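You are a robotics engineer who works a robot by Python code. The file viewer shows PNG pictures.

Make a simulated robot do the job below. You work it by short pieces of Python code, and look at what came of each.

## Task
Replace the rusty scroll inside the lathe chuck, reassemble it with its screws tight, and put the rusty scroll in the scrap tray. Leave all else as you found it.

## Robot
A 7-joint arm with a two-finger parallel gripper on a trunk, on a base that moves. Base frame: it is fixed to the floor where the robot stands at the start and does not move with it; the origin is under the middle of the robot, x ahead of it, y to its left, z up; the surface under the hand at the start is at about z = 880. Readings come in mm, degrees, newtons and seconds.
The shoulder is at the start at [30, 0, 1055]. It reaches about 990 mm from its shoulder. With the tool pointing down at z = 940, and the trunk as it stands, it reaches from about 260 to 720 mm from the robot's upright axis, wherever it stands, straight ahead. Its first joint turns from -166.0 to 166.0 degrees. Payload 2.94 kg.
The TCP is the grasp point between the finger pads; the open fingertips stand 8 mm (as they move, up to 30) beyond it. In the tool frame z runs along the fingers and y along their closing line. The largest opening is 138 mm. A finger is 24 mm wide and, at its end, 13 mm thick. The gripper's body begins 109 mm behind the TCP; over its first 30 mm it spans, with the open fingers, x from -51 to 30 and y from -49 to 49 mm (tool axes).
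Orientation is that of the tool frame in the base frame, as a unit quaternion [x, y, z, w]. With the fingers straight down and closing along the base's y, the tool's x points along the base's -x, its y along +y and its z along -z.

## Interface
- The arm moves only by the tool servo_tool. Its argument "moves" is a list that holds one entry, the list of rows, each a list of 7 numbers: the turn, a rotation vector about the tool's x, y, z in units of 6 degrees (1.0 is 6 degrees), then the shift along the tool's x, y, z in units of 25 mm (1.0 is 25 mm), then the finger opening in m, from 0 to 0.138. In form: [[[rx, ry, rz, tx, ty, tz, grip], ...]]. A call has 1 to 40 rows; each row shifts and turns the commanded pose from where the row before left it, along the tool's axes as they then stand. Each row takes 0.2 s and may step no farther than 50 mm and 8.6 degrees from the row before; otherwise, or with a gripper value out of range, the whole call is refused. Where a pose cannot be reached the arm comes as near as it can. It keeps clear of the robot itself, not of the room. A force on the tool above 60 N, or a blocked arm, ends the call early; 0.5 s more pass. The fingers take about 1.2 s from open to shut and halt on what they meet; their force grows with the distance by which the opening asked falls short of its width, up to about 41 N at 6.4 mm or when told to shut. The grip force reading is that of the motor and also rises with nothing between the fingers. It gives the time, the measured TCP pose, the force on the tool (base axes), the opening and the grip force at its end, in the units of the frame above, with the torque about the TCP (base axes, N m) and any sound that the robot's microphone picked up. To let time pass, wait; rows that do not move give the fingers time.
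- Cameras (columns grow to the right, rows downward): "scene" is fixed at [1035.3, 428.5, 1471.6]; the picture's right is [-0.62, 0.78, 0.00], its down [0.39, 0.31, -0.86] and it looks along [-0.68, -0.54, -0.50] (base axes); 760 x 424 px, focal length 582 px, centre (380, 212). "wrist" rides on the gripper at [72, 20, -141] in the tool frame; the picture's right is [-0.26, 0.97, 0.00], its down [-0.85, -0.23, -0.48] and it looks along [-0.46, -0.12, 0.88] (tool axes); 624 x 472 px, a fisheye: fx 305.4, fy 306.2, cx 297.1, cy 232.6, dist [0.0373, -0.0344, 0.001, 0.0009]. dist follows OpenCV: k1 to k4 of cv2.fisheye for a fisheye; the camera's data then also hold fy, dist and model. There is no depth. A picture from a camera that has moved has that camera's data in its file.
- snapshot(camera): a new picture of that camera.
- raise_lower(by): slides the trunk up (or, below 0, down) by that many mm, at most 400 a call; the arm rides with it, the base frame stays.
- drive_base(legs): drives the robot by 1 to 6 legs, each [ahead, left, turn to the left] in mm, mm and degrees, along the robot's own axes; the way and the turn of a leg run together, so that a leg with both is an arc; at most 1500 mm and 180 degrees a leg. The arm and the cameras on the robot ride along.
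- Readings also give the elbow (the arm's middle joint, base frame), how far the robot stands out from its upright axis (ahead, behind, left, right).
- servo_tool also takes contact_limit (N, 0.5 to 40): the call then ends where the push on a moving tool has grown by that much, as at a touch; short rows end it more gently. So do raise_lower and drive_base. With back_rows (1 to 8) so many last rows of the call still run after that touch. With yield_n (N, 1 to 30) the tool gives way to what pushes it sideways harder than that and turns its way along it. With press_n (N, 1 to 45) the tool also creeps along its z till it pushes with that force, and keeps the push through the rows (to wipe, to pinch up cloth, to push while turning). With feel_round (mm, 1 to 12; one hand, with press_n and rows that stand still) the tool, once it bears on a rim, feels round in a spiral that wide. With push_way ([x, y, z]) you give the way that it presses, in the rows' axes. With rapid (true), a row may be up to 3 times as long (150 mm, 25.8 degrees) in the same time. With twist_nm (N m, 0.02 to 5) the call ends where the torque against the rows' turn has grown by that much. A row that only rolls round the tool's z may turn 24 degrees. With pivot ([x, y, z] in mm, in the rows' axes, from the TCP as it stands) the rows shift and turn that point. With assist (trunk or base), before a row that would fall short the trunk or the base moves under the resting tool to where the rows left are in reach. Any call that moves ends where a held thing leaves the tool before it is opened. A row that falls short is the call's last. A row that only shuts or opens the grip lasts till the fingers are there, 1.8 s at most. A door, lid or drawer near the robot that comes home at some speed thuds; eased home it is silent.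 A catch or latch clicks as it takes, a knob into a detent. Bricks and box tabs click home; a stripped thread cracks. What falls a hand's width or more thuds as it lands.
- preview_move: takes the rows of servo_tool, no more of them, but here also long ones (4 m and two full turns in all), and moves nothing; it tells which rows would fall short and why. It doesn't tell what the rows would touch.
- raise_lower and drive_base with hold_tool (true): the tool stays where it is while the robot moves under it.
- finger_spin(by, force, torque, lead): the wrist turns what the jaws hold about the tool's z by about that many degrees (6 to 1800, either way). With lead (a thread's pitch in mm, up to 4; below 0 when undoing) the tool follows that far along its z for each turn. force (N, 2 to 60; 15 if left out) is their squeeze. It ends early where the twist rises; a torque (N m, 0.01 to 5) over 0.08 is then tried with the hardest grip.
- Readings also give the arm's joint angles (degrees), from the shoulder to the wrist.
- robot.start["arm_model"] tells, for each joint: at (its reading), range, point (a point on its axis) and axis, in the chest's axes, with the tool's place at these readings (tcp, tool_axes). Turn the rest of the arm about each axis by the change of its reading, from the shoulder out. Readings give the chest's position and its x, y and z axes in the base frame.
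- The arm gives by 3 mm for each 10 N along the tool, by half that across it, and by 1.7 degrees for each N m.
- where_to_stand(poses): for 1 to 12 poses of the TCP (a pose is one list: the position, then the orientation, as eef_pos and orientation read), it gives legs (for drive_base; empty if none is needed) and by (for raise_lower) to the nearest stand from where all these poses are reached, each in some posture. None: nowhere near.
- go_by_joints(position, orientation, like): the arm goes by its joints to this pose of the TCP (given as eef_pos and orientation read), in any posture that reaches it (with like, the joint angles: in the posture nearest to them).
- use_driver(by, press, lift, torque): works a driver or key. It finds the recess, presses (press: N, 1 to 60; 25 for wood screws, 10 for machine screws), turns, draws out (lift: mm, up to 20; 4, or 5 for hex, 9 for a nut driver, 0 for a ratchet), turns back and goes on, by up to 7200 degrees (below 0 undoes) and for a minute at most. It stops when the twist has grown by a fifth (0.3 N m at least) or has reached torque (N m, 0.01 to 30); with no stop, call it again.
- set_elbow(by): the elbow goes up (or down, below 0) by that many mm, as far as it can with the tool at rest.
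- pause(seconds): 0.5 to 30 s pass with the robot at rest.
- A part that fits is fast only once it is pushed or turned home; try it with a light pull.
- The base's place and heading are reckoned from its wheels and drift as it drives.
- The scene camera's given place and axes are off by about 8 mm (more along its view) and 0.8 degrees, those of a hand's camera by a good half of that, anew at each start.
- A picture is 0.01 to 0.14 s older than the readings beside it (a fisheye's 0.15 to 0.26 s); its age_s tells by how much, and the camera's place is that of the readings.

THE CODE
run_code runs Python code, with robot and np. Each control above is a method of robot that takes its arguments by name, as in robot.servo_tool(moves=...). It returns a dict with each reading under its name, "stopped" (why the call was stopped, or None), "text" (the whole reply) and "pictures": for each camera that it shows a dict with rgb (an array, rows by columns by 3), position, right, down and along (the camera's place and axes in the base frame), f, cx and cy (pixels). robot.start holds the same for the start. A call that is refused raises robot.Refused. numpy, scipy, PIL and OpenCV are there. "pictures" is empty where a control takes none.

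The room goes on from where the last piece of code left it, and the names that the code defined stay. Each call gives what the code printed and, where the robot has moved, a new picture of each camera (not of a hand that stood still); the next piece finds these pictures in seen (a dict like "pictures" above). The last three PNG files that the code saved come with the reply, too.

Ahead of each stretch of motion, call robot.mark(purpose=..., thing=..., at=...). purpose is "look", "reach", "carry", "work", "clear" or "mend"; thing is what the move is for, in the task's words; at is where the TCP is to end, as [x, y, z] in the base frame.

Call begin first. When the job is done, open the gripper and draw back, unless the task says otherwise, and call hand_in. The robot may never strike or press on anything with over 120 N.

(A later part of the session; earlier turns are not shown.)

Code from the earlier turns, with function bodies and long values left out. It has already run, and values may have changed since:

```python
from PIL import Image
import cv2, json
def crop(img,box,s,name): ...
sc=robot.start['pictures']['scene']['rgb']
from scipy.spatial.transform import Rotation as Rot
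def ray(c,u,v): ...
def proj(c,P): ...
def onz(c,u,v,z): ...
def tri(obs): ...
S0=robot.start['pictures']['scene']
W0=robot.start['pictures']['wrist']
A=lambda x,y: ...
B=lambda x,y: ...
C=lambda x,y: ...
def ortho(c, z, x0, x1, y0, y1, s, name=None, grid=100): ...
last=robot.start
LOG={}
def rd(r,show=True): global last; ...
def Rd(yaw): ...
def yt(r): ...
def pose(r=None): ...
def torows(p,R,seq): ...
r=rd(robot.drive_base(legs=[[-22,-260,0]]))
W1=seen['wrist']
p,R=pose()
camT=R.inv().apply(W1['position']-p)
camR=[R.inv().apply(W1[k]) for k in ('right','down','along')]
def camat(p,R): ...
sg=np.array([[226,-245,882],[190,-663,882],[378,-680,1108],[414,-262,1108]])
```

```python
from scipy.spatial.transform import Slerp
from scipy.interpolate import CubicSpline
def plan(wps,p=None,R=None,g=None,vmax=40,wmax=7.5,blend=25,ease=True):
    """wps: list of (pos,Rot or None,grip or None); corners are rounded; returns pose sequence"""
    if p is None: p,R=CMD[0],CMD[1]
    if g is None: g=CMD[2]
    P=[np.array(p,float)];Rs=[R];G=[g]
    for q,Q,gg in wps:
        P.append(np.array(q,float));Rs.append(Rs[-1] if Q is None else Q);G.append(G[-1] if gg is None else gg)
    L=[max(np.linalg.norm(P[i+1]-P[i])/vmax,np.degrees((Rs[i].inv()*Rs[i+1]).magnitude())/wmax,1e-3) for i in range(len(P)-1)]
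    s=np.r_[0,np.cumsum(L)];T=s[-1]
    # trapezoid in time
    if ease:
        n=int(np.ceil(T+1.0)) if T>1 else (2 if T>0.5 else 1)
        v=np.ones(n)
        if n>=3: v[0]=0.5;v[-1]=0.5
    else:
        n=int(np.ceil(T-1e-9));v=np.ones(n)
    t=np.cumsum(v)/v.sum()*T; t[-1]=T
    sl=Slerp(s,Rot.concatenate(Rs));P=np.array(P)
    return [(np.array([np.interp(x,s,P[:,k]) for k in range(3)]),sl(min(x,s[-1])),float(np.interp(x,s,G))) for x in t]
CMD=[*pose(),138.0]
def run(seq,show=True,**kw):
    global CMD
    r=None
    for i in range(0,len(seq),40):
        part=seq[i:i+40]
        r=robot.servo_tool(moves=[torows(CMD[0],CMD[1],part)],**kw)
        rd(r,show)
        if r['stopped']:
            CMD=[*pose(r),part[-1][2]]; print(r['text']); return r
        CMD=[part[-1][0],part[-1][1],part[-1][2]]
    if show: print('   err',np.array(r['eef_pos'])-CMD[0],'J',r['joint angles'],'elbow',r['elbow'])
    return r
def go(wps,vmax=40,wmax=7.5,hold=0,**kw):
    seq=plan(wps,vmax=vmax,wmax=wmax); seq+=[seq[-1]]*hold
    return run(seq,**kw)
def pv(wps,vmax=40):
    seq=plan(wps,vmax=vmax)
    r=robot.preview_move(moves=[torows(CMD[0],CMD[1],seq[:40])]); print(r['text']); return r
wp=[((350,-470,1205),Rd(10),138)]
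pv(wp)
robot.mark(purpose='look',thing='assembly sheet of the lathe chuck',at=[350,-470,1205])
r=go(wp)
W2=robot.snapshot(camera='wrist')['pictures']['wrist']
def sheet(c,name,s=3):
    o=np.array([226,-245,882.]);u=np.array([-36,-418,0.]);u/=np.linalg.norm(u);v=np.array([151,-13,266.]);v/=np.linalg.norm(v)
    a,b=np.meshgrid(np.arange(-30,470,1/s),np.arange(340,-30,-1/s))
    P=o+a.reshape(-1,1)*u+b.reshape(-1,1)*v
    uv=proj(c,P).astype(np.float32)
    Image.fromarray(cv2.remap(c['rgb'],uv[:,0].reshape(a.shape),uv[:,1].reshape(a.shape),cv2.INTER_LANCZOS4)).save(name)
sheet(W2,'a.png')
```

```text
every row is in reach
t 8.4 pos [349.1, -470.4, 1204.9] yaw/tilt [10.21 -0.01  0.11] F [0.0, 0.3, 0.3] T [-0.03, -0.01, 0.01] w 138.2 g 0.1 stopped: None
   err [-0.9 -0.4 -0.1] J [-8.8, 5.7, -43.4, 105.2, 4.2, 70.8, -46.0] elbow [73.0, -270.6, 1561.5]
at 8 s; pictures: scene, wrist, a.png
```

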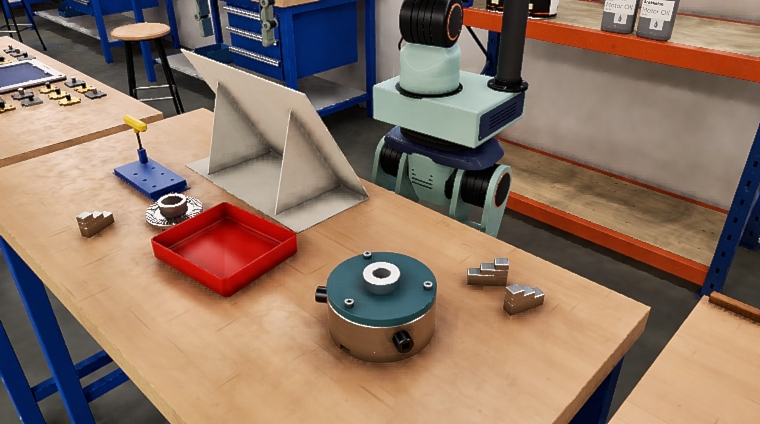

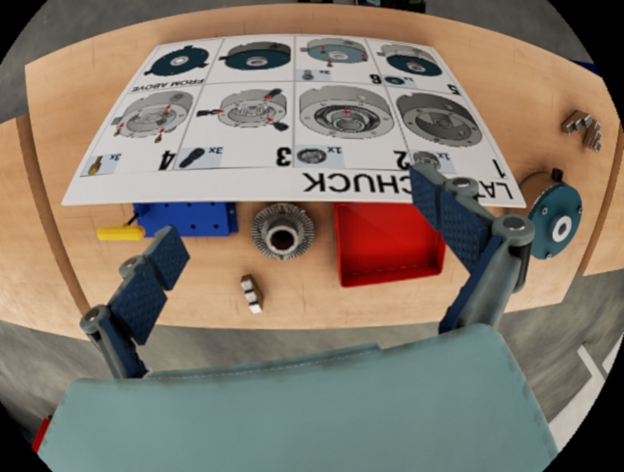

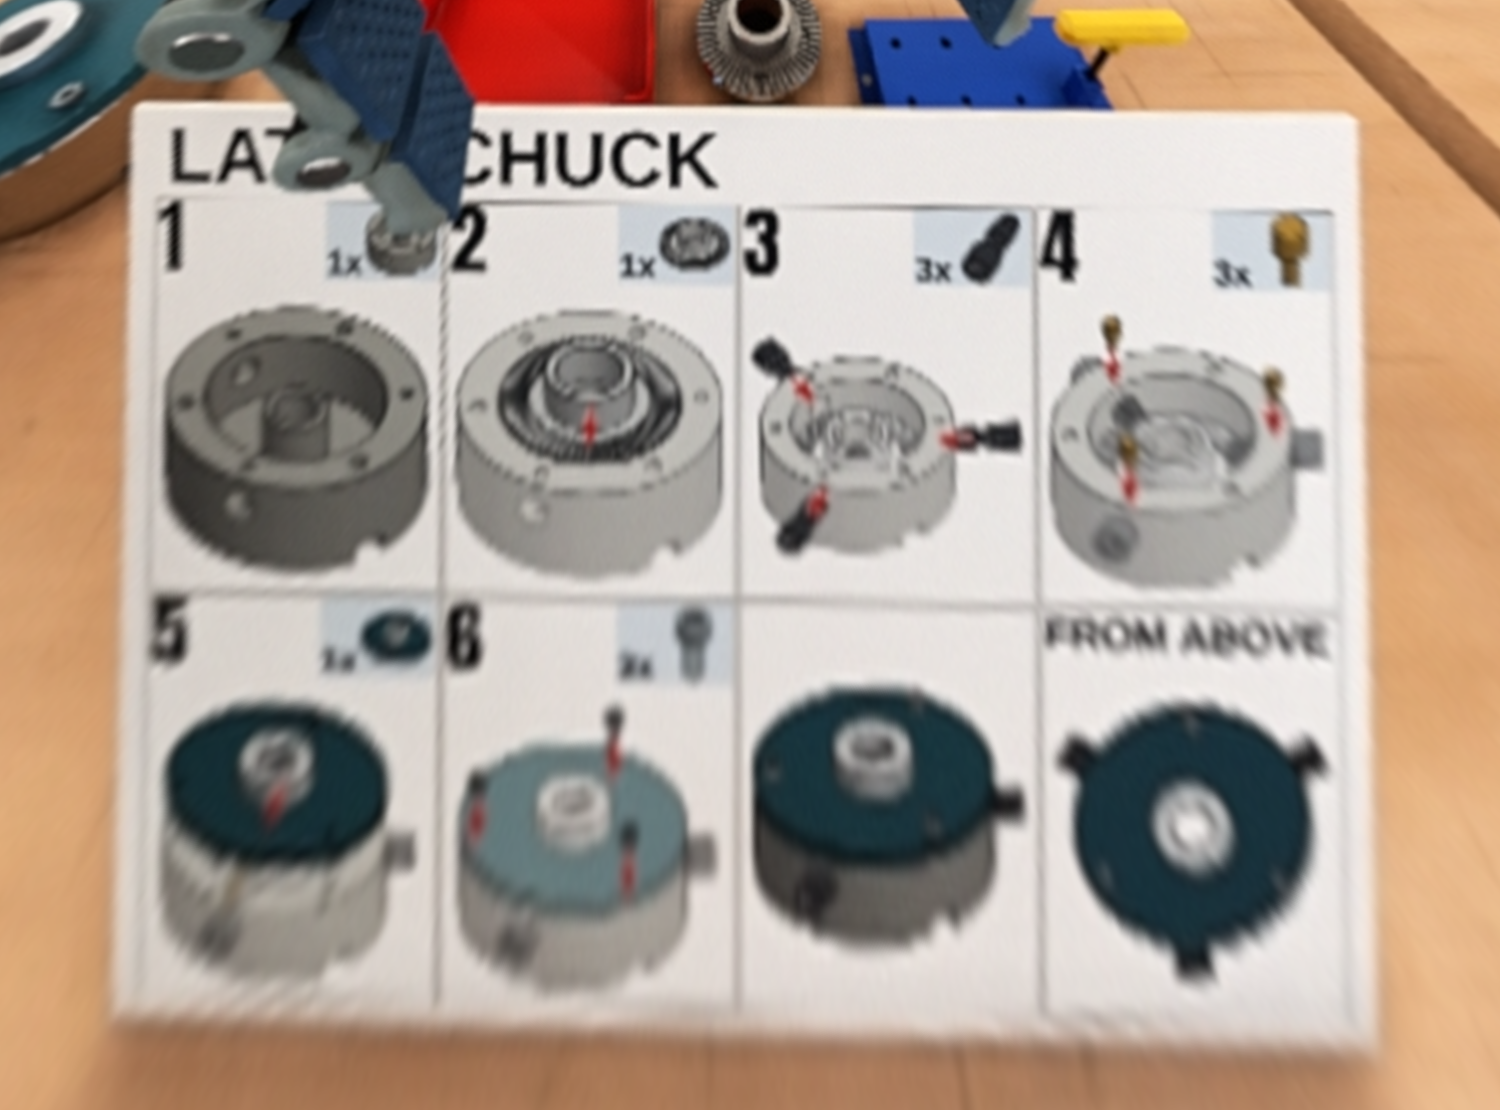

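```python
crop(W2['rgb'],(80,185,330,320),6,'a.png')
crop(W2['rgb'],(70,70,300,185),7,'b.png')
crop(W1['rgb'],(0,235,160,300),9,'c.png')
print(tri([(W2,526,206),(W1,113,254)]))
print(tri([(W2,62,204),(S0,180.5,48.5)]))
```

```text
(array([ 380.58, -261.22, 1134.66]), [0.19, 0.19])
(array([ 335.25, -666.05, 1152.09]), [0.91, 0.91])
at 8 s; pictures: a.png, b.png, c.png
```

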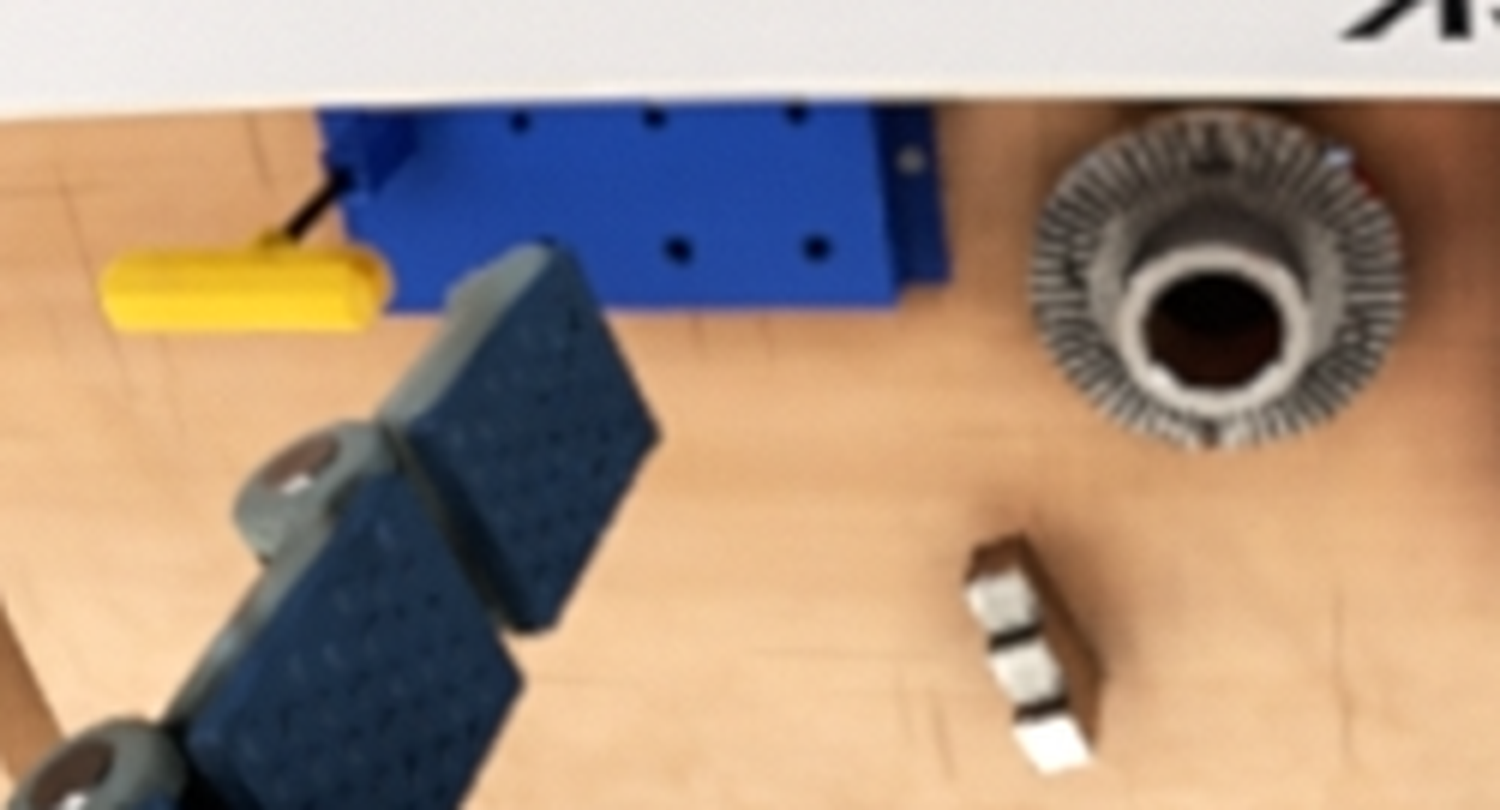

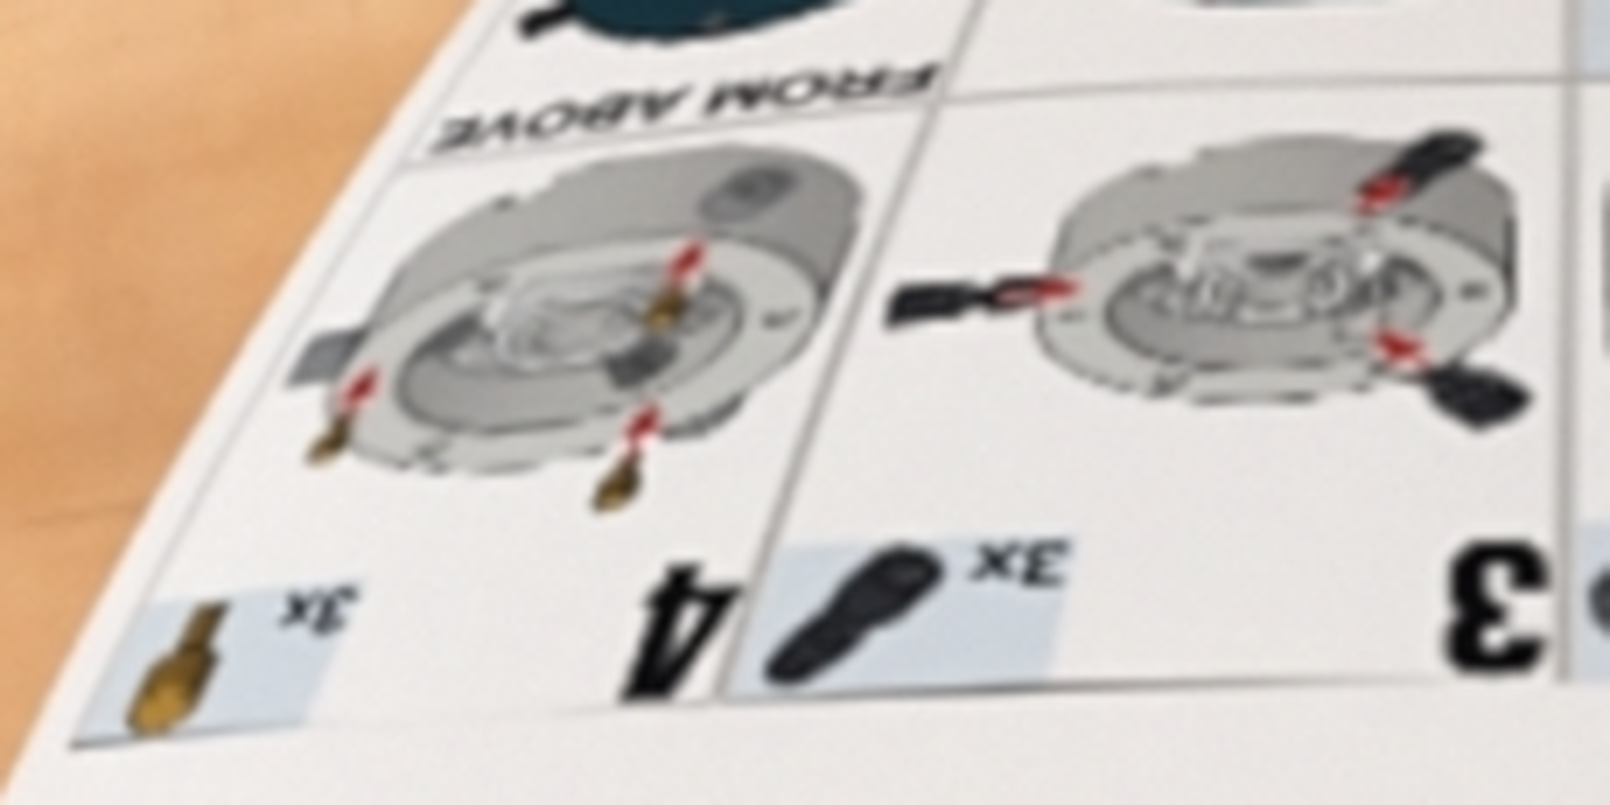

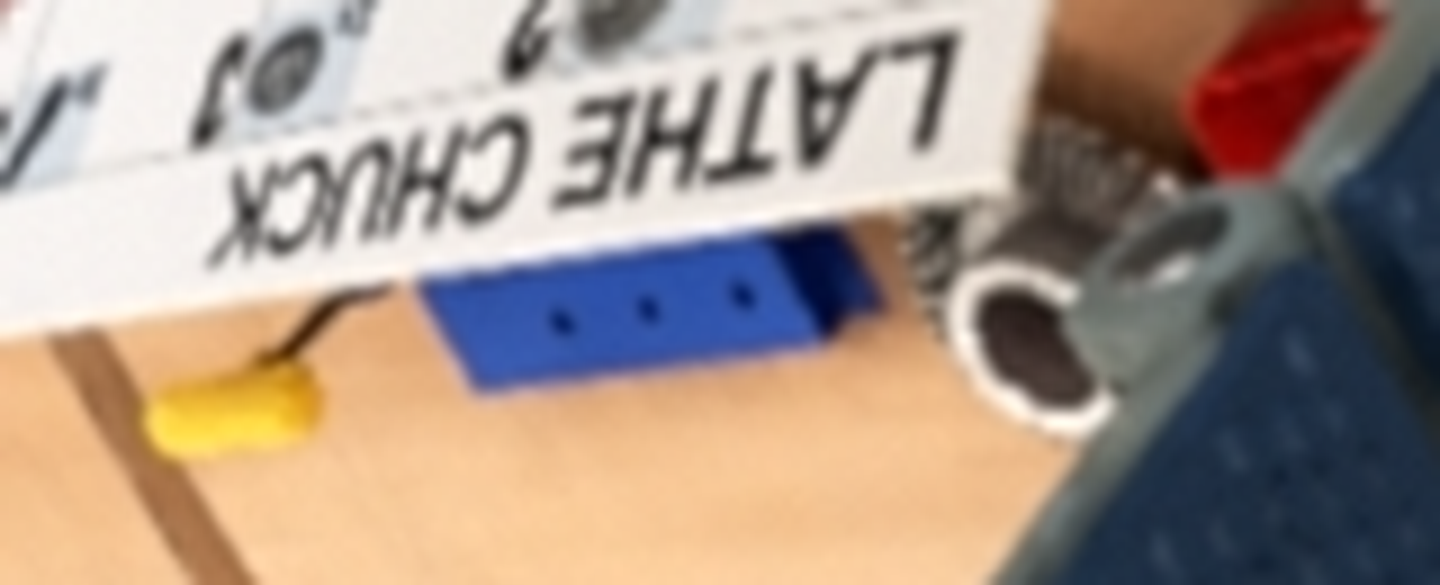

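```python
from scipy.optimize import least_squares
def cx_(o,s): return lambda x,y:(o[0]+x/s-.5,o[1]+y/s-.5)
D2=cx_((80,185),6);D1=cx_((0,235),9);E1=cx_((280,70),6)
VIEWS={'S':S0,'W0':W0,'W1':W1,'W2':W2}
OBS=[]
def ob(name,**kw):
    for k,v in kw.items(): OBS.append((name,k,np.array(v,float)))
ob('rf1',S=B(471,431),W1=D1(742,296),W2=D2(817,247))
ob('rf2',S=B(422,401),W1=D1(648,310),W2=D2(678,249))
ob('rf3',S=B(377,370),W1=D1(562,321))
ob('rn1',S=B(561,399),W2=D2(797,113));ob('rn2',S=B(513,369),W2=D2(654,118));ob('rn3',S=B(464,341),W2=D2(520,121))
ob('handle',S=B(376,115),W1=D1(233,410),W2=D2(243,290))
ob('shafttop',S=B(387,165),W1=D1(283,358),W2=D2(288,238))
ob('shaftlow',S=B(405,245),W2=D2(345,182))
ob('hub',S=A(458,265),W0=C(700,857),W1=E1(417,975))
ob('sL',S=A(690,321),W0=C(817,743),W1=E1(604,811))
ob('sF',S=A(296,407),W0=C(785,967),W1=E1(443,1157))
ob('sR',S=A(386,166),W1=E1(183,894))
ob('jaw1',S=A(1057,207),W0=C(722,162),W1=E1(560,140))
ob('jaw2',S=A(1125,342),W0=C(938,272),W1=E1(770,287))
ob('nscroll',S=B(560,498),W0=C(85,872),W1=D1(1037,348),W2=D2(1214,328))
ob('signN',S=(304.5,94),W1=(113,254),W2=(526,206))
ob('signF',S=(180.5,48.5),W2=(62,204))
ob('signB',S=(368,197.5),W1=(158,102))
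ob('signB2',S=(297,232.5),W1=(186,199),W0=C(210,630))
crop(W2['rgb'],(510,95,624,275),6,'a.png')
def fix(c,x,key=None):
    d=dict(c); M=np.stack([c['right'],c['down'],c['along']],1)
    U,_,Vt=np.linalg.svd(M);M=U@Vt
    if c.get('model')=='fisheye':
        M2=M@Rot.from_rotvec(np.radians(x[9:12])).as_matrix(); pos=c['position']+M@x[6:9]
        if key=='W0': pos=pos+np.r_[x[12:14],0]
    else:
        M2=M@Rot.from_rotvec(np.radians(x[3:6])).as_matrix(); pos=c['position']+M@x[0:3]
    d['position']=pos;d['right'],d['down'],d['along']=M2.T
    return d
X=np.zeros(14);PT={}
def bundle(show=True,extra=None):
    global X,PT
    names=sorted({o[0] for o in OBS})
    p0=[]
    for n in names:
        if n in PT: p0.append(PT[n])
        else: p0.append(tri([(fix(VIEWS[k],X,k),*uv) for m,k,uv in OBS if m==n])[0])
    sig=np.array([8,8,12,.8,.8,.8,4,4,4,.45,.45,.45,3,3])
    def res(x):
        cams={k:fix(c,x,k) for k,c in VIEWS.items()}
        P=dict(zip(names,x[14:].reshape(-1,3)))
        r=[(proj(cams[k],P[n])[0]-uv)/0.5 for n,k,uv in OBS]
        e=extra(P,x) if extra else []
        return np.r_[np.concatenate(r),x[:14]/sig,e]
    s=least_squares(res,np.r_[X,np.concatenate(p0)],loss='soft_l1')
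    X=s.x[:14];PT=dict(zip(names,s.x[14:].reshape(-1,3)))
    cov=np.linalg.inv(s.jac.T@s.jac);sd=np.sqrt(np.diag(cov))
    if show:
        print('X',X,'\nsd',sd[:14]);rr=res(s.x)[:2*len(OBS)].reshape(-1,2)*.5
        for i,n in enumerate(names): print(n,PT[n],sd[14+3*i:17+3*i].round(1),[(k,round(float(np.hypot(*rr[j])),1)) for j,(m,k,uv) in enumerate(OBS) if m==n])
bundle()
```

```text
X [  0.74   8.4  -16.77  -0.4   -0.47   0.28  -1.14   0.16  -0.71  -0.74  -0.05  -0.08   0.54  -1.05] 
sd [4.53 7.15 5.08 0.36 0.21 0.36 4.04 3.8  3.91 0.45 0.18 0.16 1.71 1.57]
handle [ 450.05 -743.54  990.68] [4.2 4.2 5.4] [('S', 0.2), ('W1', 0.8), ('W2', 0.5)]
hub [523.73  14.36 969.87] [4.7 4.  4.7] [('S', 0.1), ('W0', 0.2), ('W1', 0.2)]
jaw1 [320.05 102.71 915.18] [5.3 4.3 4.6] [('S', 0.2), ('W0', 0.3), ('W1', 0.3)]
jaw2 [371.05 153.74 915.4 ] [5.3 4.3 4.7] [('S', 0.2), ('W0', 0.2), ('W1', 0.2)]
nscroll [ 529.45 -511.14  909.71] [4.5 4.  5.3] [('S', 1.0), ('W0', 0.8), ('W1', 0.2), ('W2', 0.6)]
rf1 [ 501.83 -623.43  893.06] [4.5 4.  5.4] [('S', 0.1), ('W1', 0.1), ('W2', 0.1)]
rf2 [ 498.7  -665.91  892.61] [4.4 4.  5.5] [('S', 0.1), ('W1', 0.2), ('W2', 0.1)]
rf3 [ 494.4  -708.55  892.28] [4.6 4.9 5.8] [('S', 0.2), ('W1', 0.3)]
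rn1 [ 460.33 -620.42  892.47] [4.5 4.  5.4] [('S', 0.1), ('W2', 0.1)]
rn2 [ 457.   -662.32  892.87] [4.5 4.1 5.5] [('S', 0.3), ('W2', 0.3)]
rn3 [ 453.89 -704.43  892.38] [4.5 4.2 5.6] [('S', 0.0), ('W2', 0.0)]
sF [591.81  11.52 960.45] [4.7 4.  4.9] [('S', 0.2), ('W0', 0.2), ('W1', 0.3)]
sL [492.88  74.05 960.03] [4.9 4.1 4.7] [('S', 0.3), ('W0', 0.4), ('W1', 0.2)]
sR [487.7  -43.06 960.48] [4.7 4.  4.7] [('S', 0.0), ('W1', 0.0)]
shaftlow [ 451.15 -744.58  928.08] [4.4 4.3 5.6] [('S', 0.5), ('W2', 0.4)]
shafttop [ 449.53 -743.4   965.74] [4.2 4.3 5.5] [('S', 0.5), ('W1', 0.5), ('W2', 0.2)]
signB [ 232.3  -255.28  872.04] [5.3 4.5 4.9] [('S', 0.2), ('W1', 0.1)]
signB2 [ 424.38 -272.32  875.66] [5.  4.3 4.8] [('S', 0.5), ('W1', 0.4), ('W0', 0.2)]
signF [ 342.42 -682.52 1140.84] [3.9 4.5 4.9] [('S', 0.5), ('W2', 0.2)]
signN [ 382.93 -264.09 1137.83] [3.9 4.1 4.1] [('S', 0.7), ('W1', 0.6), ('W2', 0.7)]
at 8 s; pictures: a.png
```

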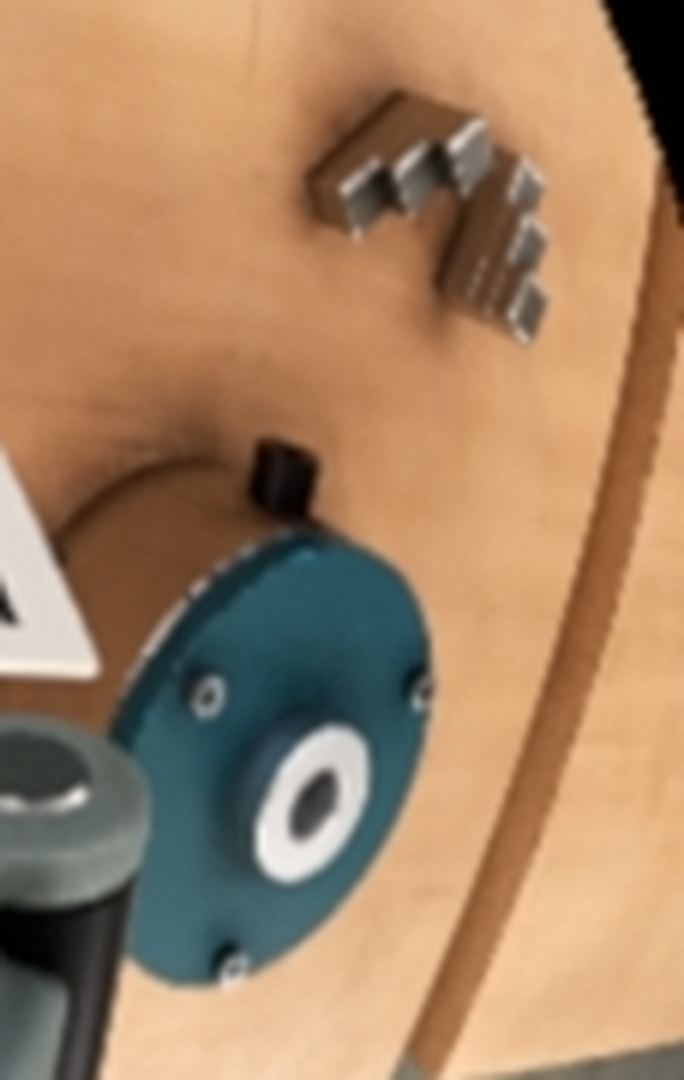

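```python
E2=cx_((510,95),6)
for n,p in dict(hub=(313,803),sR=(207,696),sF=(235,970),sL=(424,691),jaw1=(467,148),jaw2=(527,306)).items(): ob(n,W2=E2(*p))
bundle()
s=robot.snapshot(camera='wrist'); print(s['text']); 
for c,r in ((W0,robot.start),(W2,last),(s['pictures']['wrist'],last),(seen['wrist'],last)):
    p,R=pose(r); print(R.inv().apply(c['position']-p),[R.inv().apply(c[k]).round(4).tolist() for k in ('right','down','along')])
avg=np.mean([W0['rgb'].astype(float),W1['rgb'],W2['rgb']],0).astype(np.uint8)
crop(W1['rgb'],(70,215,210,385),7,'a.png');crop(W0['rgb'],(400,150,545,340),6,'b.png')
```

```text
X [ -1.63   1.9  -17.01  -0.79  -0.5    0.78  -1.66  -0.7   -0.22  -1.34  -0.1    0.28   2.92  -1.42] 
sd [4.49 6.31 4.42 0.35 0.2  0.36 4.28 3.9  3.77 0.48 0.15 0.16 1.9  1.28]
handle [ 450.45 -742.97  993.53] [4.3 4.5 5.3] [('S', 0.2), ('W1', 1.4), ('W2', 0.5)]
hub [526.86  12.39 971.91] [4.7 4.1 4.3] [('S', 0.0), ('W0', 0.1), ('W1', 0.4), ('W2', 0.9)]
jaw1 [324.3  101.26 914.07] [5.7 4.4 4.3] [('S', 0.4), ('W0', 0.1), ('W1', 1.1), ('W2', 1.6)]
jaw2 [375.81 152.29 915.52] [5.5 4.3 4.3] [('S', 0.3), ('W0', 0.2), ('W1', 0.3), ('W2', 1.7)]
nscroll [ 531.19 -512.33  913.03] [4.5 4.2 5.1] [('S', 0.9), ('W0', 1.0), ('W1', 0.1), ('W2', 0.2)]
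rf1 [ 503.57 -623.9   896.48] [4.6 4.2 5.3] [('S', 0.1), ('W1', 0.6), ('W2', 0.3)]
rf2 [ 500.27 -666.17  896.06] [4.6 4.3 5.4] [('S', 0.1), ('W1', 0.8), ('W2', 0.3)]
rf3 [ 494.98 -710.5   894.61] [4.8 5.3 5.8] [('S', 0.3), ('W1', 0.4)]
rn1 [ 462.54 -620.5   895.64] [4.6 4.3 5.2] [('S', 0.2), ('W2', 0.2)]
rn2 [ 459.   -662.19  896.04] [4.7 4.4 5.4] [('S', 0.4), ('W2', 0.3)]
rn3 [ 455.68 -704.05  895.58] [4.6 4.4 5.5] [('S', 0.0), ('W2', 0.0)]
sF [594.71   9.32 963.29] [4.7 4.  4.6] [('S', 0.4), ('W0', 0.3), ('W1', 0.8), ('W2', 0.9)]
sL [496.53  72.16 961.77] [4.9 4.1 4.3] [('S', 0.4), ('W0', 0.4), ('W1', 0.3), ('W2', 1.1)]
sR [490.73 -44.85 962.1 ] [4.8 4.2 4.3] [('S', 0.0), ('W1', 0.4), ('W2', 0.6)]
shaftlow [ 452.32 -743.97  931.15] [4.5 4.6 5.5] [('S', 0.4), ('W2', 0.3)]
shafttop [ 450.06 -742.8   968.78] [4.3 4.6 5.4] [('S', 0.6), ('W1', 1.0), ('W2', 0.3)]
signB [ 235.94 -255.51  871.68] [5.7 4.7 4.7] [('S', 0.3), ('W1', 0.2)]
signB2 [ 427.22 -273.79  876.79] [5.2 4.4 4.6] [('S', 0.4), ('W1', 0.6), ('W0', 0.3)]
signF [ 342.11 -681.17 1142.25] [4.  4.8 4.8] [('S', 0.4), ('W2', 0.2)]
signN [ 384.63 -265.18 1138.63] [4.  4.2 3.9] [('S', 0.6), ('W1', 0.6), ('W2', 0.4)]
taken
[  70.5    18.72 -140.94] [[-0.2625, 0.965, -0.0017], [-0.849, -0.2319, -0.4748], [-0.4586, -0.1232, 0.8801]]
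[  70.63   19.82 -141.57] [[-0.2611, 0.9653, -0.0017], [-0.8494, -0.2306, -0.4747], [-0.4586, -0.1225, 0.8801]]
[  70.63   19.82 -141.57] [[-0.2611, 0.9653, -0.0017], [-0.8494, -0.2306, -0.4747], [-0.4586, -0.1225, 0.8801]]
[  70.63   19.82 -141.57] [[-0.2611, 0.9653, -0.0017], [-0.8494, -0.2306, -0.4747], [-0.4586, -0.1225, 0.8801]]
at 8 s; pictures: a.png, b.png
```

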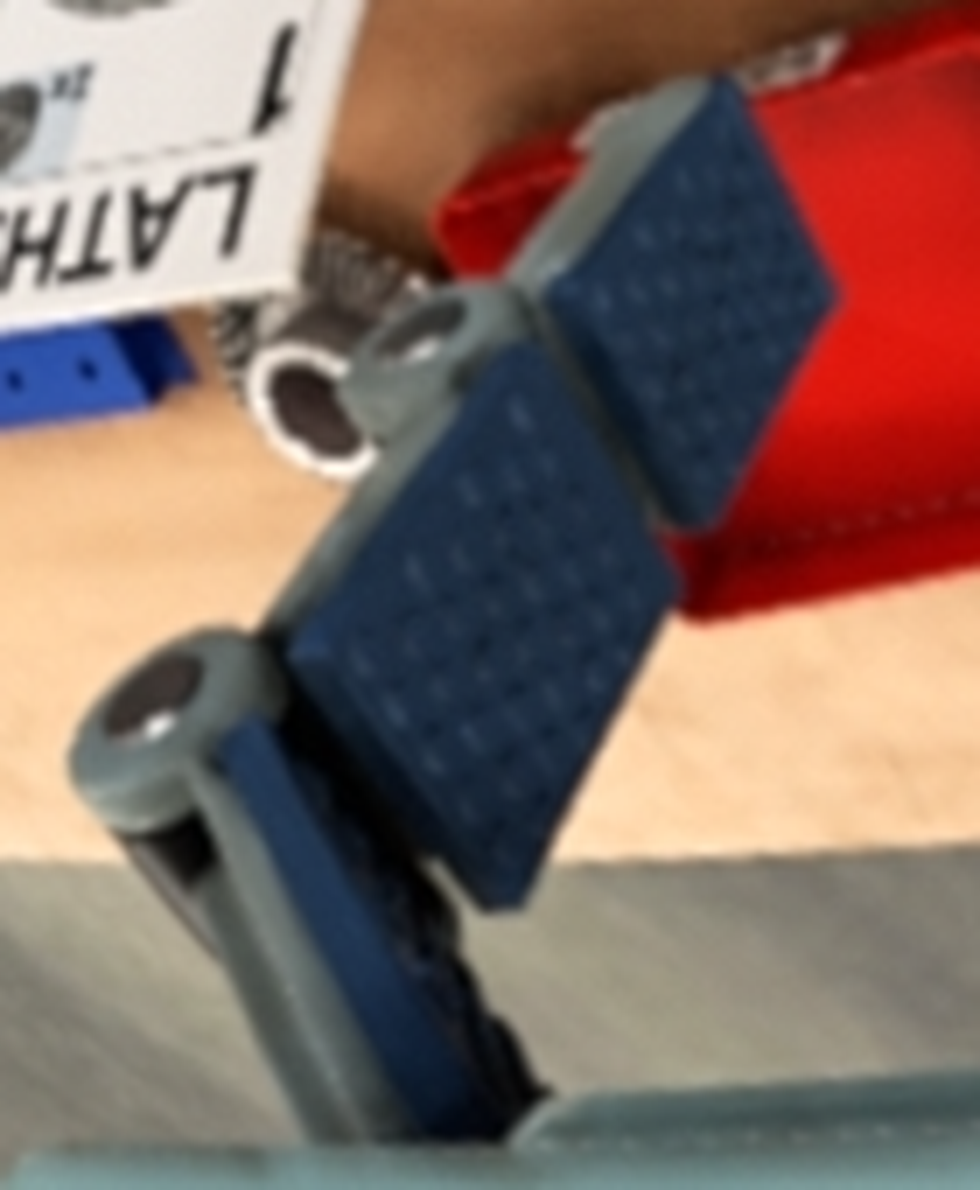

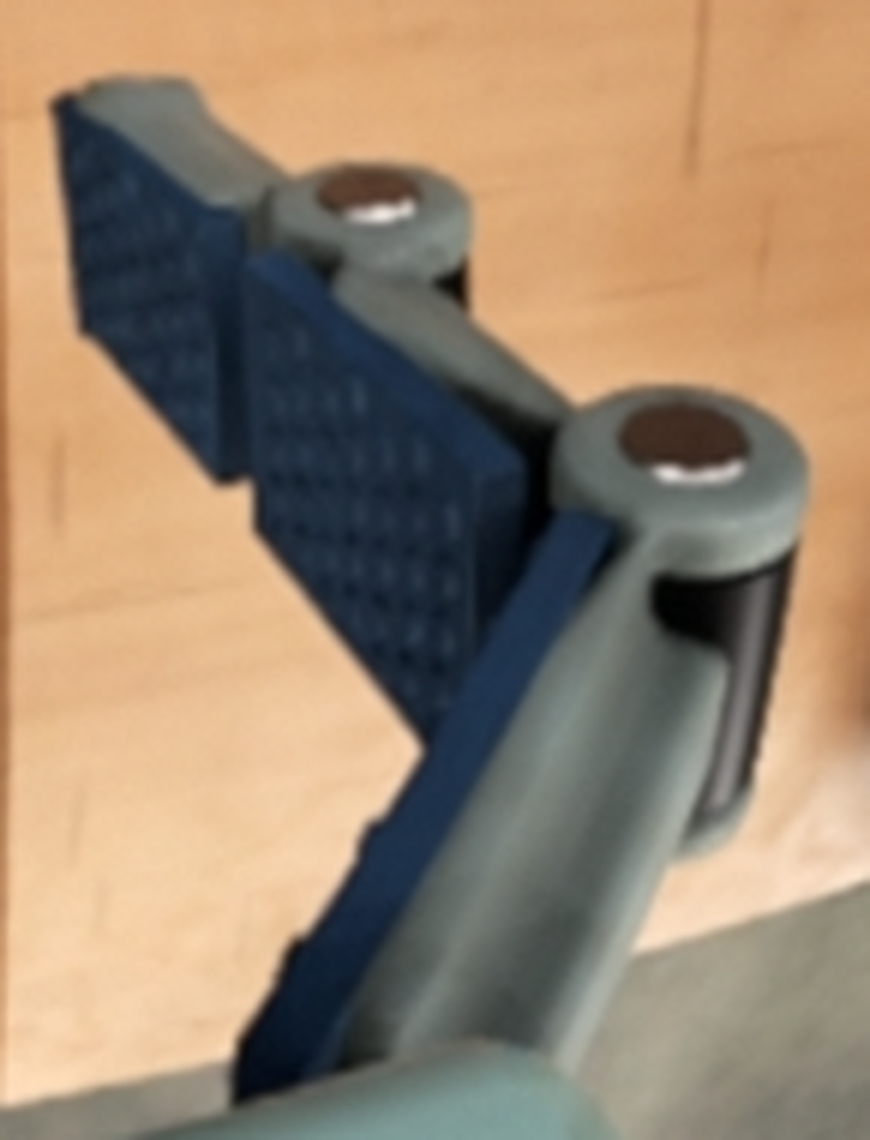

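```python
RD={'W0':robot.start,'W1':None,'W2':last}
def snap(key):
    c=robot.snapshot(camera='wrist')['pictures']['wrist']; VIEWS[key]=c; RD[key]=last; LOG[key]=(CMD[0].copy(),CMD[1],CMD[2])
    p,R=pose(); print(key,'cam-eef',R.inv().apply(c['position']-p),'cam-cmd',CMD[1].inv().apply(c['position']-CMD[0]))
    return c
wp=[((435,-660,1205),Rd(-55),80),((451,-743,1160),Rd(-95),60)]
pv(wp+[((451,-743,1000),Rd(-95),60)])
robot.mark(purpose='reach',thing='hex key',at=[451,-743,1002])
go(wp); W3=snap('W3')
go([((451,-743,1060),None,50)]); W4=snap('W4')
crop(W3['rgb'],(0,0,624,400),2,'a.png');crop(W4['rgb'],(180,60,440,300),5,'b.png')
```

```text
every row is in reach
t 12.3 pos [450.2, -744.9, 1157.8] yaw/tilt [-94.94  -0.15   0.33] F [0.9, -1.3, 0.6] T [-0.05, -0.01, -0.04] w 60.3 g 0.0 stopped: None
   err [-0.8 -1.9 -2.2] J [32.8, 59.4, -52.8, 36.4, 43.7, 96.1, 34.0] elbow [262.0, -455.8, 1369.2]
W3 cam-eef [  72.73   20.24 -140.36] cam-cmd [  70.01   19.97 -138.5 ]
t 13.8 pos [452.7, -745.0, 1058.4] yaw/tilt [-95.11   0.32  -0.01] F [0.3, -0.4, 0.2] T [0.02, 0.0, 0.02] w 50.1 g 0.1 stopped: None
   err [ 1.7 -2.  -1.6] J [27.3, 62.8, -53.4, 51.4, 46.3, 82.6, 28.7] elbow [287.0, -433.2, 1351.5]
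W4 cam-eef [  71.47   20.51 -140.37] cam-cmd [  69.56   21.72 -138.9 ]
at 14 s; pictures: scene, wrist, a.png, b.png
```

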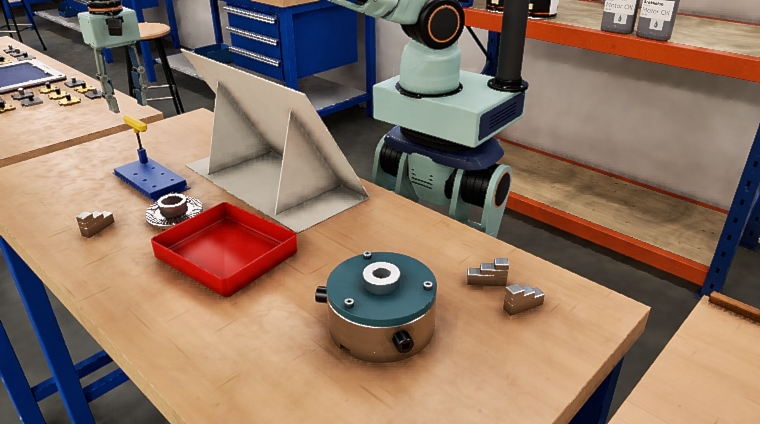

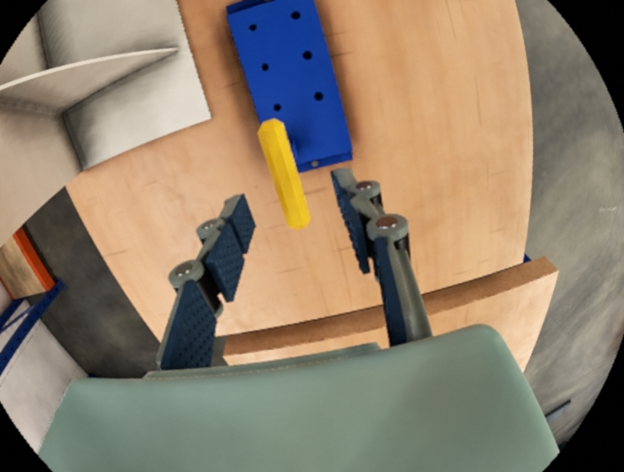

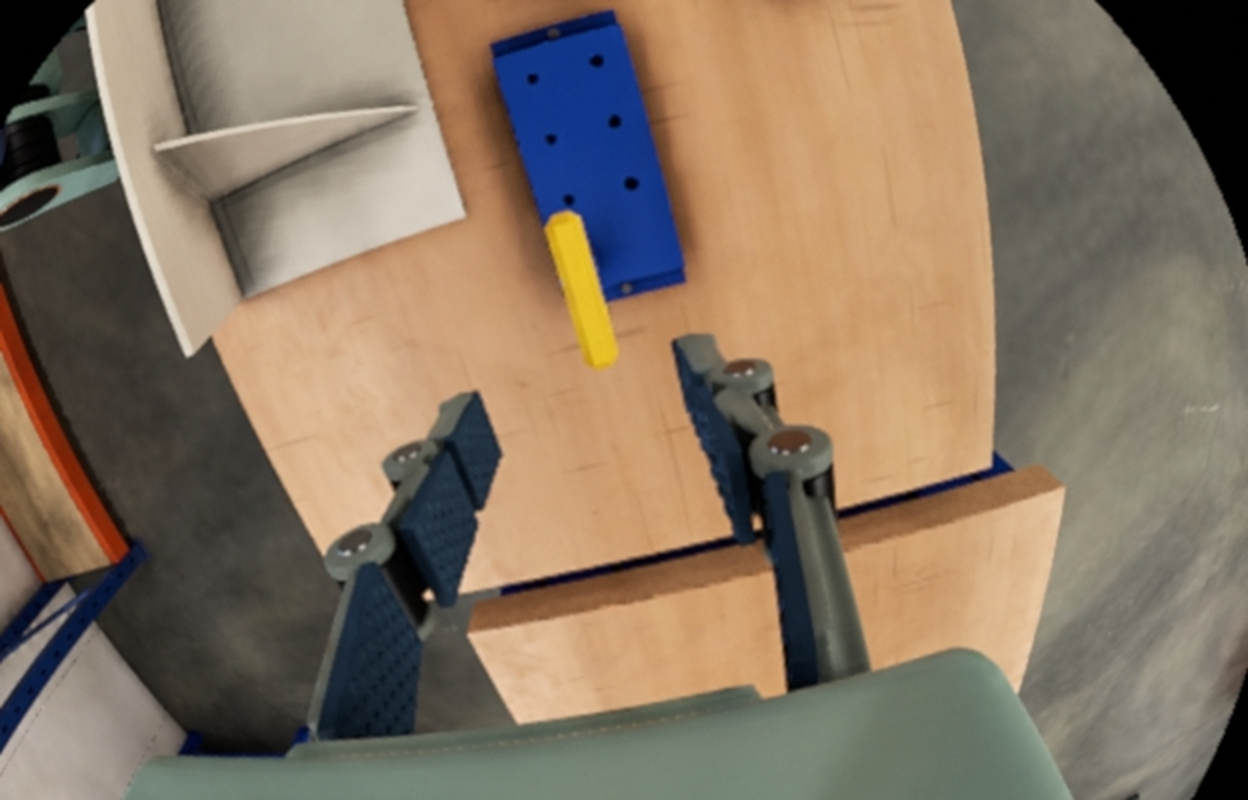

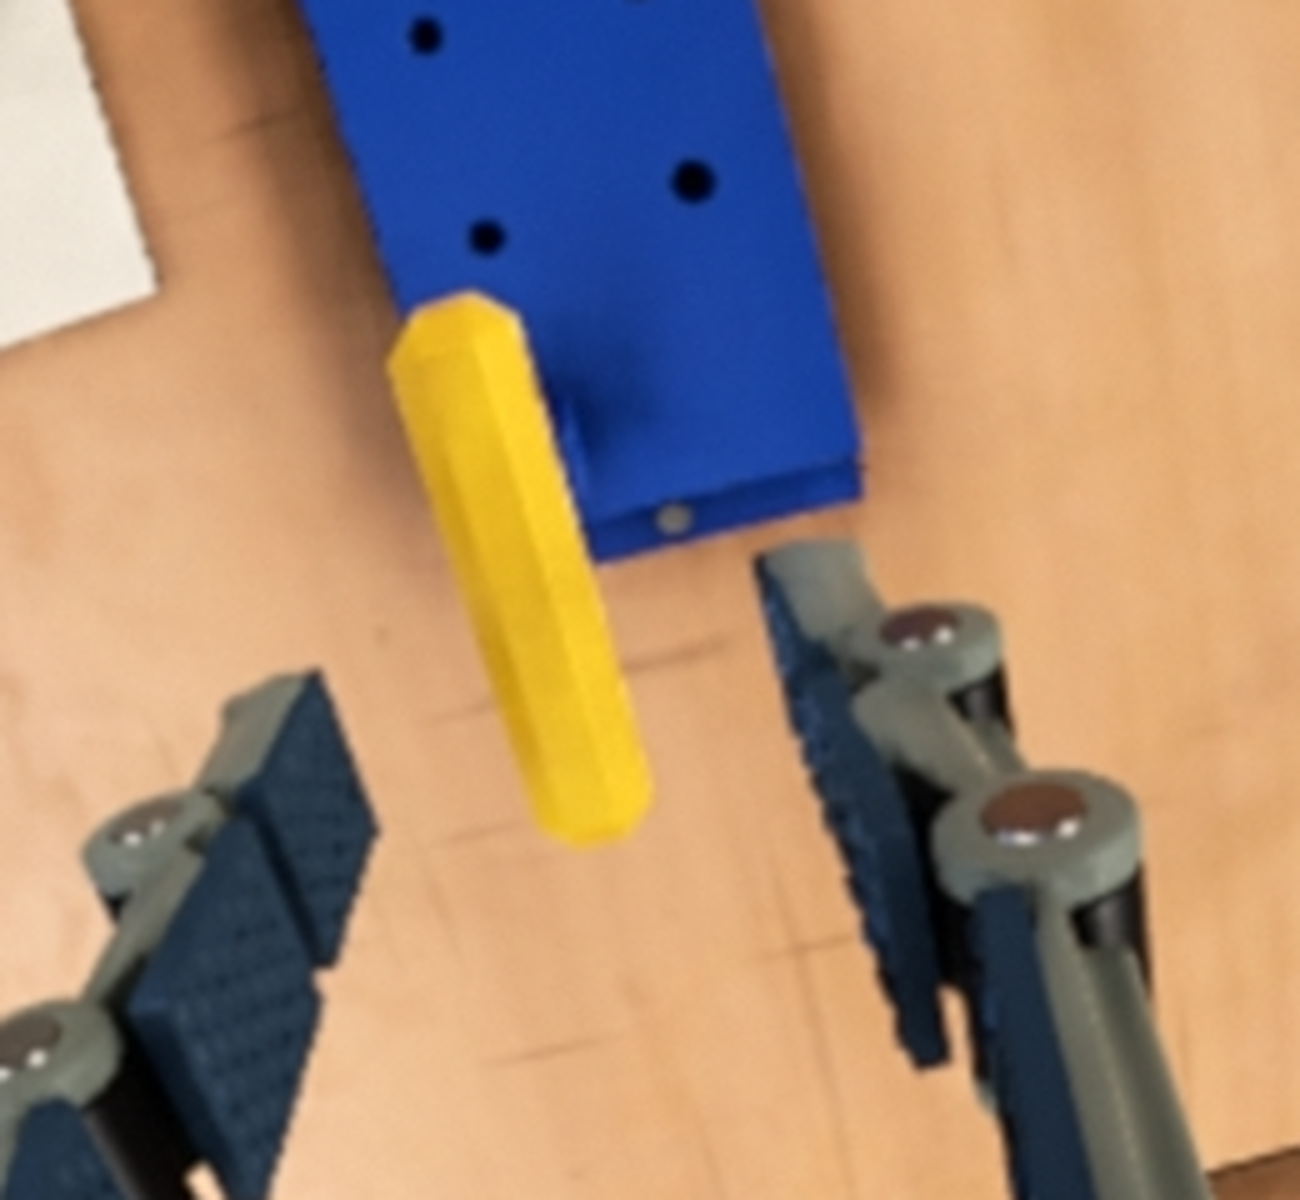

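```python
def blob(c,u,v,r=6,dark=True,ch=2):
    im=c['rgb'][:,:,ch].astype(float) if ch is not None else c['rgb'].astype(float).mean(2)
    for it in range(3):
        u0,v0=int(round(u)),int(round(v));w=im[v0-r:v0+r+1,u0-r:u0+r+1]
        if not dark: w=-w
        yy,xx=np.mgrid[v0-r:v0+r+1,u0-r:u0+r+1];d=np.hypot(xx-u,yy-v)
        bg=np.median(w[(d>r-1.5)&(d<=r)]);a=np.clip(bg-w-0.15*(bg-w.min()),0,None)*(d<=r)
        u,v=(a*xx).sum()/a.sum(),(a*yy).sum()/a.sum()
    return u,v
for n,p3,p4 in [('rn1',(266,39),(253,27)),('rf1',(298,30),(296,15)),('rn2',(275,69),(265,67)),('rf2',(307,60),(307,55)),('rn3',(284,99),(277,107)),('rf3',(315.5,91.5),(318,96))]:
    ob(n,W3=blob(W3,*p3,r=6),W4=blob(W4,*p4,r=8))
ob('bolt',W3=blob(W3,313,144,r=4,dark=False,ch=0),W4=blob(W4,314,163,r=5,dark=False,ch=0))
ob('bolt2',W3=blob(W3,276.5,16.5,r=4,dark=False,ch=0),W2=D2(910,160))
ob('signF',W3=(93.5,178.5))
F4=cx_((180,60),5);Fa=cx_((70,215),7);Fb=cx_((400,150),6)
FING=[(138.2,-1,1,Fa(727,70)),(138.2,-1,-1,Fa(842,297)),(138.2,1,1,Fb(50,98)),(138.2,1,-1,Fb(82,337)),
      (50.1,-1,1,F4(320,668)),(50.1,-1,-1,F4(379,832)),(50.1,1,1,F4(754,556))]
camT=np.array([71.5,19.8,-141.0]); 
Ms=[]
for k in ('W0','W2','W3','W4'):
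    c=VIEWS[k];p,R=pose(RD[k]);Ms.append(R.inv()*Rot.from_matrix(np.stack([c['right'],c['down'],c['along']],1)))
MN=Rot.concatenate(Ms).mean().as_matrix();camR=list(MN.T);print(MN)
def fix(c,x,key=None,vx=None):
    d=dict(c); M=np.stack([c['right'],c['down'],c['along']],1)
    U,_,Vt=np.linalg.svd(M);M=U@Vt
    if c.get('model')=='fisheye':
        M2=M@Rot.from_rotvec(np.radians(x[9:12])).as_matrix(); pos=c['position']+M@x[6:9]
        if key=='W0': pos=pos+np.r_[x[12:14],0]
        if vx is not None:
            pos=pos+vx[:3];M2=Rot.from_rotvec(np.radians(vx[3:])).as_matrix()@M2
    else:
        M2=M@Rot.from_rotvec(np.radians(x[3:6])).as_matrix(); pos=c['position']+M@x[0:3]
    d['position']=pos;d['right'],d['down'],d['along']=M2.T
    return d
VX={};FP={}
def bundle(show=True,extra=None,only=None,vs=(0.5,0.1)):
    global X,PT,VX,FP
    cnt={}
    for o in OBS: cnt[o[0]]=cnt.get(o[0],0)+1
    names=sorted(n for n in cnt if cnt[n]>1); obs=[o for o in OBS if cnt[o[0]]>1]
    vk=[k for k in VIEWS if k!='S' and any(o[1]==k for o in obs)]; ws=sorted({f[0] for f in FING})
    p0=[PT[n] if n in PT else tri([(fix(VIEWS[k],X,k),*uv) for m,k,uv in obs if m==n])[0] for n in names]
    sig=np.array([8,8,12,.8,.8,.8,4,4,4,.45,.45,.45,3,3]);a=14+6*len(vk);b=a+1+len(ws)
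    idx={k:[j for j,o in enumerate(obs) if o[1]==k] for k in ['S']+vk}
    ni={n:i for i,n in enumerate(names)};pi=np.array([ni[o[0]] for o in obs]);UV=np.array([o[2] for o in obs])
    def res(x):
        V=dict(zip(vk,x[14:a].reshape(-1,6)));Pm=x[b:].reshape(-1,3);r=np.zeros((len(obs),2))
        for k,j in idx.items():
            if j: r[j]=proj(fix(VIEWS[k],x,k,V.get(k)),Pm[pi[j]])-UV[j]
        ct=fix(camat(np.zeros(3),Rot.identity()),x);hz=dict(zip(ws,x[a+1:b]))
        rf=np.concatenate([proj(ct,[sx*x[a],sy*w/2,hz[w]])[0]-uv for w,sy,sx,uv in FING])
        e=extra(dict(zip(names,Pm)),x) if extra else []
        return np.r_[r.ravel()/.4,rf/.6,x[:14]/sig,(x[14:a].reshape(-1,6)/np.repeat(vs,3)).ravel(),(x[a]-12)/1,(hz[138.2]-8)/1,e]
    x0=np.r_[X,np.concatenate([VX.get(k,np.zeros(6)) for k in vk]),12,[FP.get(w,20) for w in ws],np.concatenate(p0)]
    s=least_squares(res,x0,loss='soft_l1',max_nfev=40)
    X=s.x[:14];VX=dict(zip(vk,s.x[14:a].reshape(-1,6)));PT=dict(zip(names,s.x[b:].reshape(-1,3)));FP=dict(zip(ws,s.x[a+1:b]))
    sd=np.sqrt(np.diag(np.linalg.pinv(s.jac.T@s.jac)))
    if show:
        print('X',X,'\nsd',sd[:14]);R_=res(s.x);rr=R_[:2*len(obs)].reshape(-1,2)*.4
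        print('finger halfw',s.x[a],{k:round(float(v),1) for k,v in FP.items()},'res',R_[2*len(obs):2*len(obs)+2*len(FING)]*.6)
        for k in vk[-6:]: print(k,VX[k])
        for i,n in enumerate(names):
            if only is None or any(n.startswith(o) for o in only): print(n,PT[n],sd[b+3*i:b+3+3*i].round(1),[(k,round(float(np.hypot(*rr[j])),1)) for j,(m,k,uv) in enumerate(obs) if m==n])
def cam(k): return fix(VIEWS[k],X,k,VX.get(k))
bundle()
ortho(cam('W4'),993,420,480,-800,-690,10,'a.png',10);ortho(cam('W3'),993,420,480,-800,-690,10,'b.png',10);
```

```text
[[-0.26 -0.85 -0.46]
 [ 0.96 -0.23 -0.12]
 [-0.   -0.47  0.88]]
X [  1.72   5.93 -20.63  -0.48  -0.38   0.3    3.54   2.33  -3.14  -0.83  -0.01  -0.01  -0.59  -1.27] 
sd [3.04 3.67 2.98 0.2  0.15 0.15 0.46 0.71 1.04 0.13 0.12 0.13 1.67 1.47]
finger halfw 11.971477457196801 {50.1: 27.9, 138.2: 8.2} res [-0.17  0.45 -0.3   0.65  0.15 -0.88 -0.68 -1.31  2.46 -0.28  2.96  0.32 -4.33  1.24]
W0 [-0.02 -0.03 -0.01 -0.05 -0.    0.01]
W1 [-0.11 -0.18  0.16 -0.03  0.15  0.01]
W2 [-0.14  0.29 -0.1   0.12 -0.01 -0.46]
W3 [ 0.26 -0.11 -0.08 -0.07 -0.05 -0.03]
W4 [ 0.01  0.04  0.05  0.01 -0.02  0.03]
bolt [ 464.22 -800.41  785.45] [ 1.3  5.1 18.4] [('W3', 0.4), ('W4', 0.3)]
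bolt2 [ 483.43 -585.9   887.77] [1.2 2.7 4.7] [('W3', 1.1), ('W2', 1.9)]
handle [ 449.89 -739.32  993.05] [0.8 1.3 1.9] [('S', 0.2), ('W1', 0.2), ('W2', 0.2)]
hub [524.96  18.39 973.61] [1.6 1.  1.6] [('S', 0.1), ('W0', 0.2), ('W1', 0.2), ('W2', 0.1)]
jaw1 [321.23 106.64 918.17] [1.7 1.2 1.9] [('S', 0.3), ('W0', 0.2), ('W1', 0.7), ('W2', 0.4)]
jaw2 [372.34 157.78 918.92] [1.7 1.2 1.9] [('S', 0.2), ('W0', 0.2), ('W1', 0.0), ('W2', 0.3)]
nscroll [ 530.4  -506.8   913.18] [1.1 1.  2. ] [('S', 0.8), ('W0', 0.8), ('W1', 0.2), ('W2', 0.4)]
rf1 [ 502.22 -619.53  895.69] [0.7 0.8 1.8] [('S', 0.1), ('W1', 0.2), ('W2', 0.3), ('W3', 0.2), ('W4', 0.1)]
rf2 [ 498.75 -661.1   895.79] [0.7 0.8 1.8] [('S', 0.2), ('W1', 0.1), ('W2', 0.0), ('W3', 0.1), ('W4', 0.1)]
rf3 [ 495.11 -702.67  895.91] [0.7 0.9 2. ] [('S', 0.1), ('W1', 0.1), ('W3', 0.1), ('W4', 0.1)]
rn1 [ 460.66 -615.95  895.2 ] [0.7 0.8 1.8] [('S', 0.1), ('W2', 0.2), ('W3', 0.2), ('W4', 0.0)]
rn2 [ 457.15 -657.59  895.62] [0.7 0.8 1.9] [('S', 0.3), ('W2', 0.2), ('W3', 0.1), ('W4', 0.0)]
rn3 [ 453.5  -699.36  895.27] [0.7 0.8 2. ] [('S', 0.3), ('W2', 0.1), ('W3', 0.2), ('W4', 0.1)]
sF [592.97  15.6  964.4 ] [1.7 1.  1.7] [('S', 0.2), ('W0', 0.3), ('W1', 0.2), ('W2', 0.3)]
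sL [494.13  78.07 963.78] [1.7 1.  1.7] [('S', 0.3), ('W0', 0.3), ('W1', 0.2), ('W2', 0.1)]
sR [489.04 -38.88 964.2 ] [1.5 0.9 1.6] [('S', 0.0), ('W1', 0.1), ('W2', 0.1)]
shaftlow [ 450.74 -740.23  930.28] [1.  1.4 2.1] [('S', 0.3), ('W2', 0.2)]
shafttop [ 449.39 -738.96  968.23] [1.  1.5 2.1] [('S', 0.5), ('W1', 0.1), ('W2', 0.4)]
signB [ 233.52 -250.8   875.3 ] [1.3 1.3 2.2] [('S', 0.1), ('W1', 0.0)]
signB2 [ 425.51 -267.82  879.36] [1.3 1.4 2.1] [('S', 0.7), ('W1', 0.4), ('W0', 0.3)]
signF [ 342.15 -678.62 1142.57] [0.6 0.6 1.4] [('S', 0.3), ('W2', 0.1), ('W3', 0.1)]
signN [ 385.25 -259.44 1141.58] [0.8 0.8 1.3] [('S', 0.4), ('W1', 0.5), ('W2', 0.2)]
at 14 s; pictures: a.png, b.png
```

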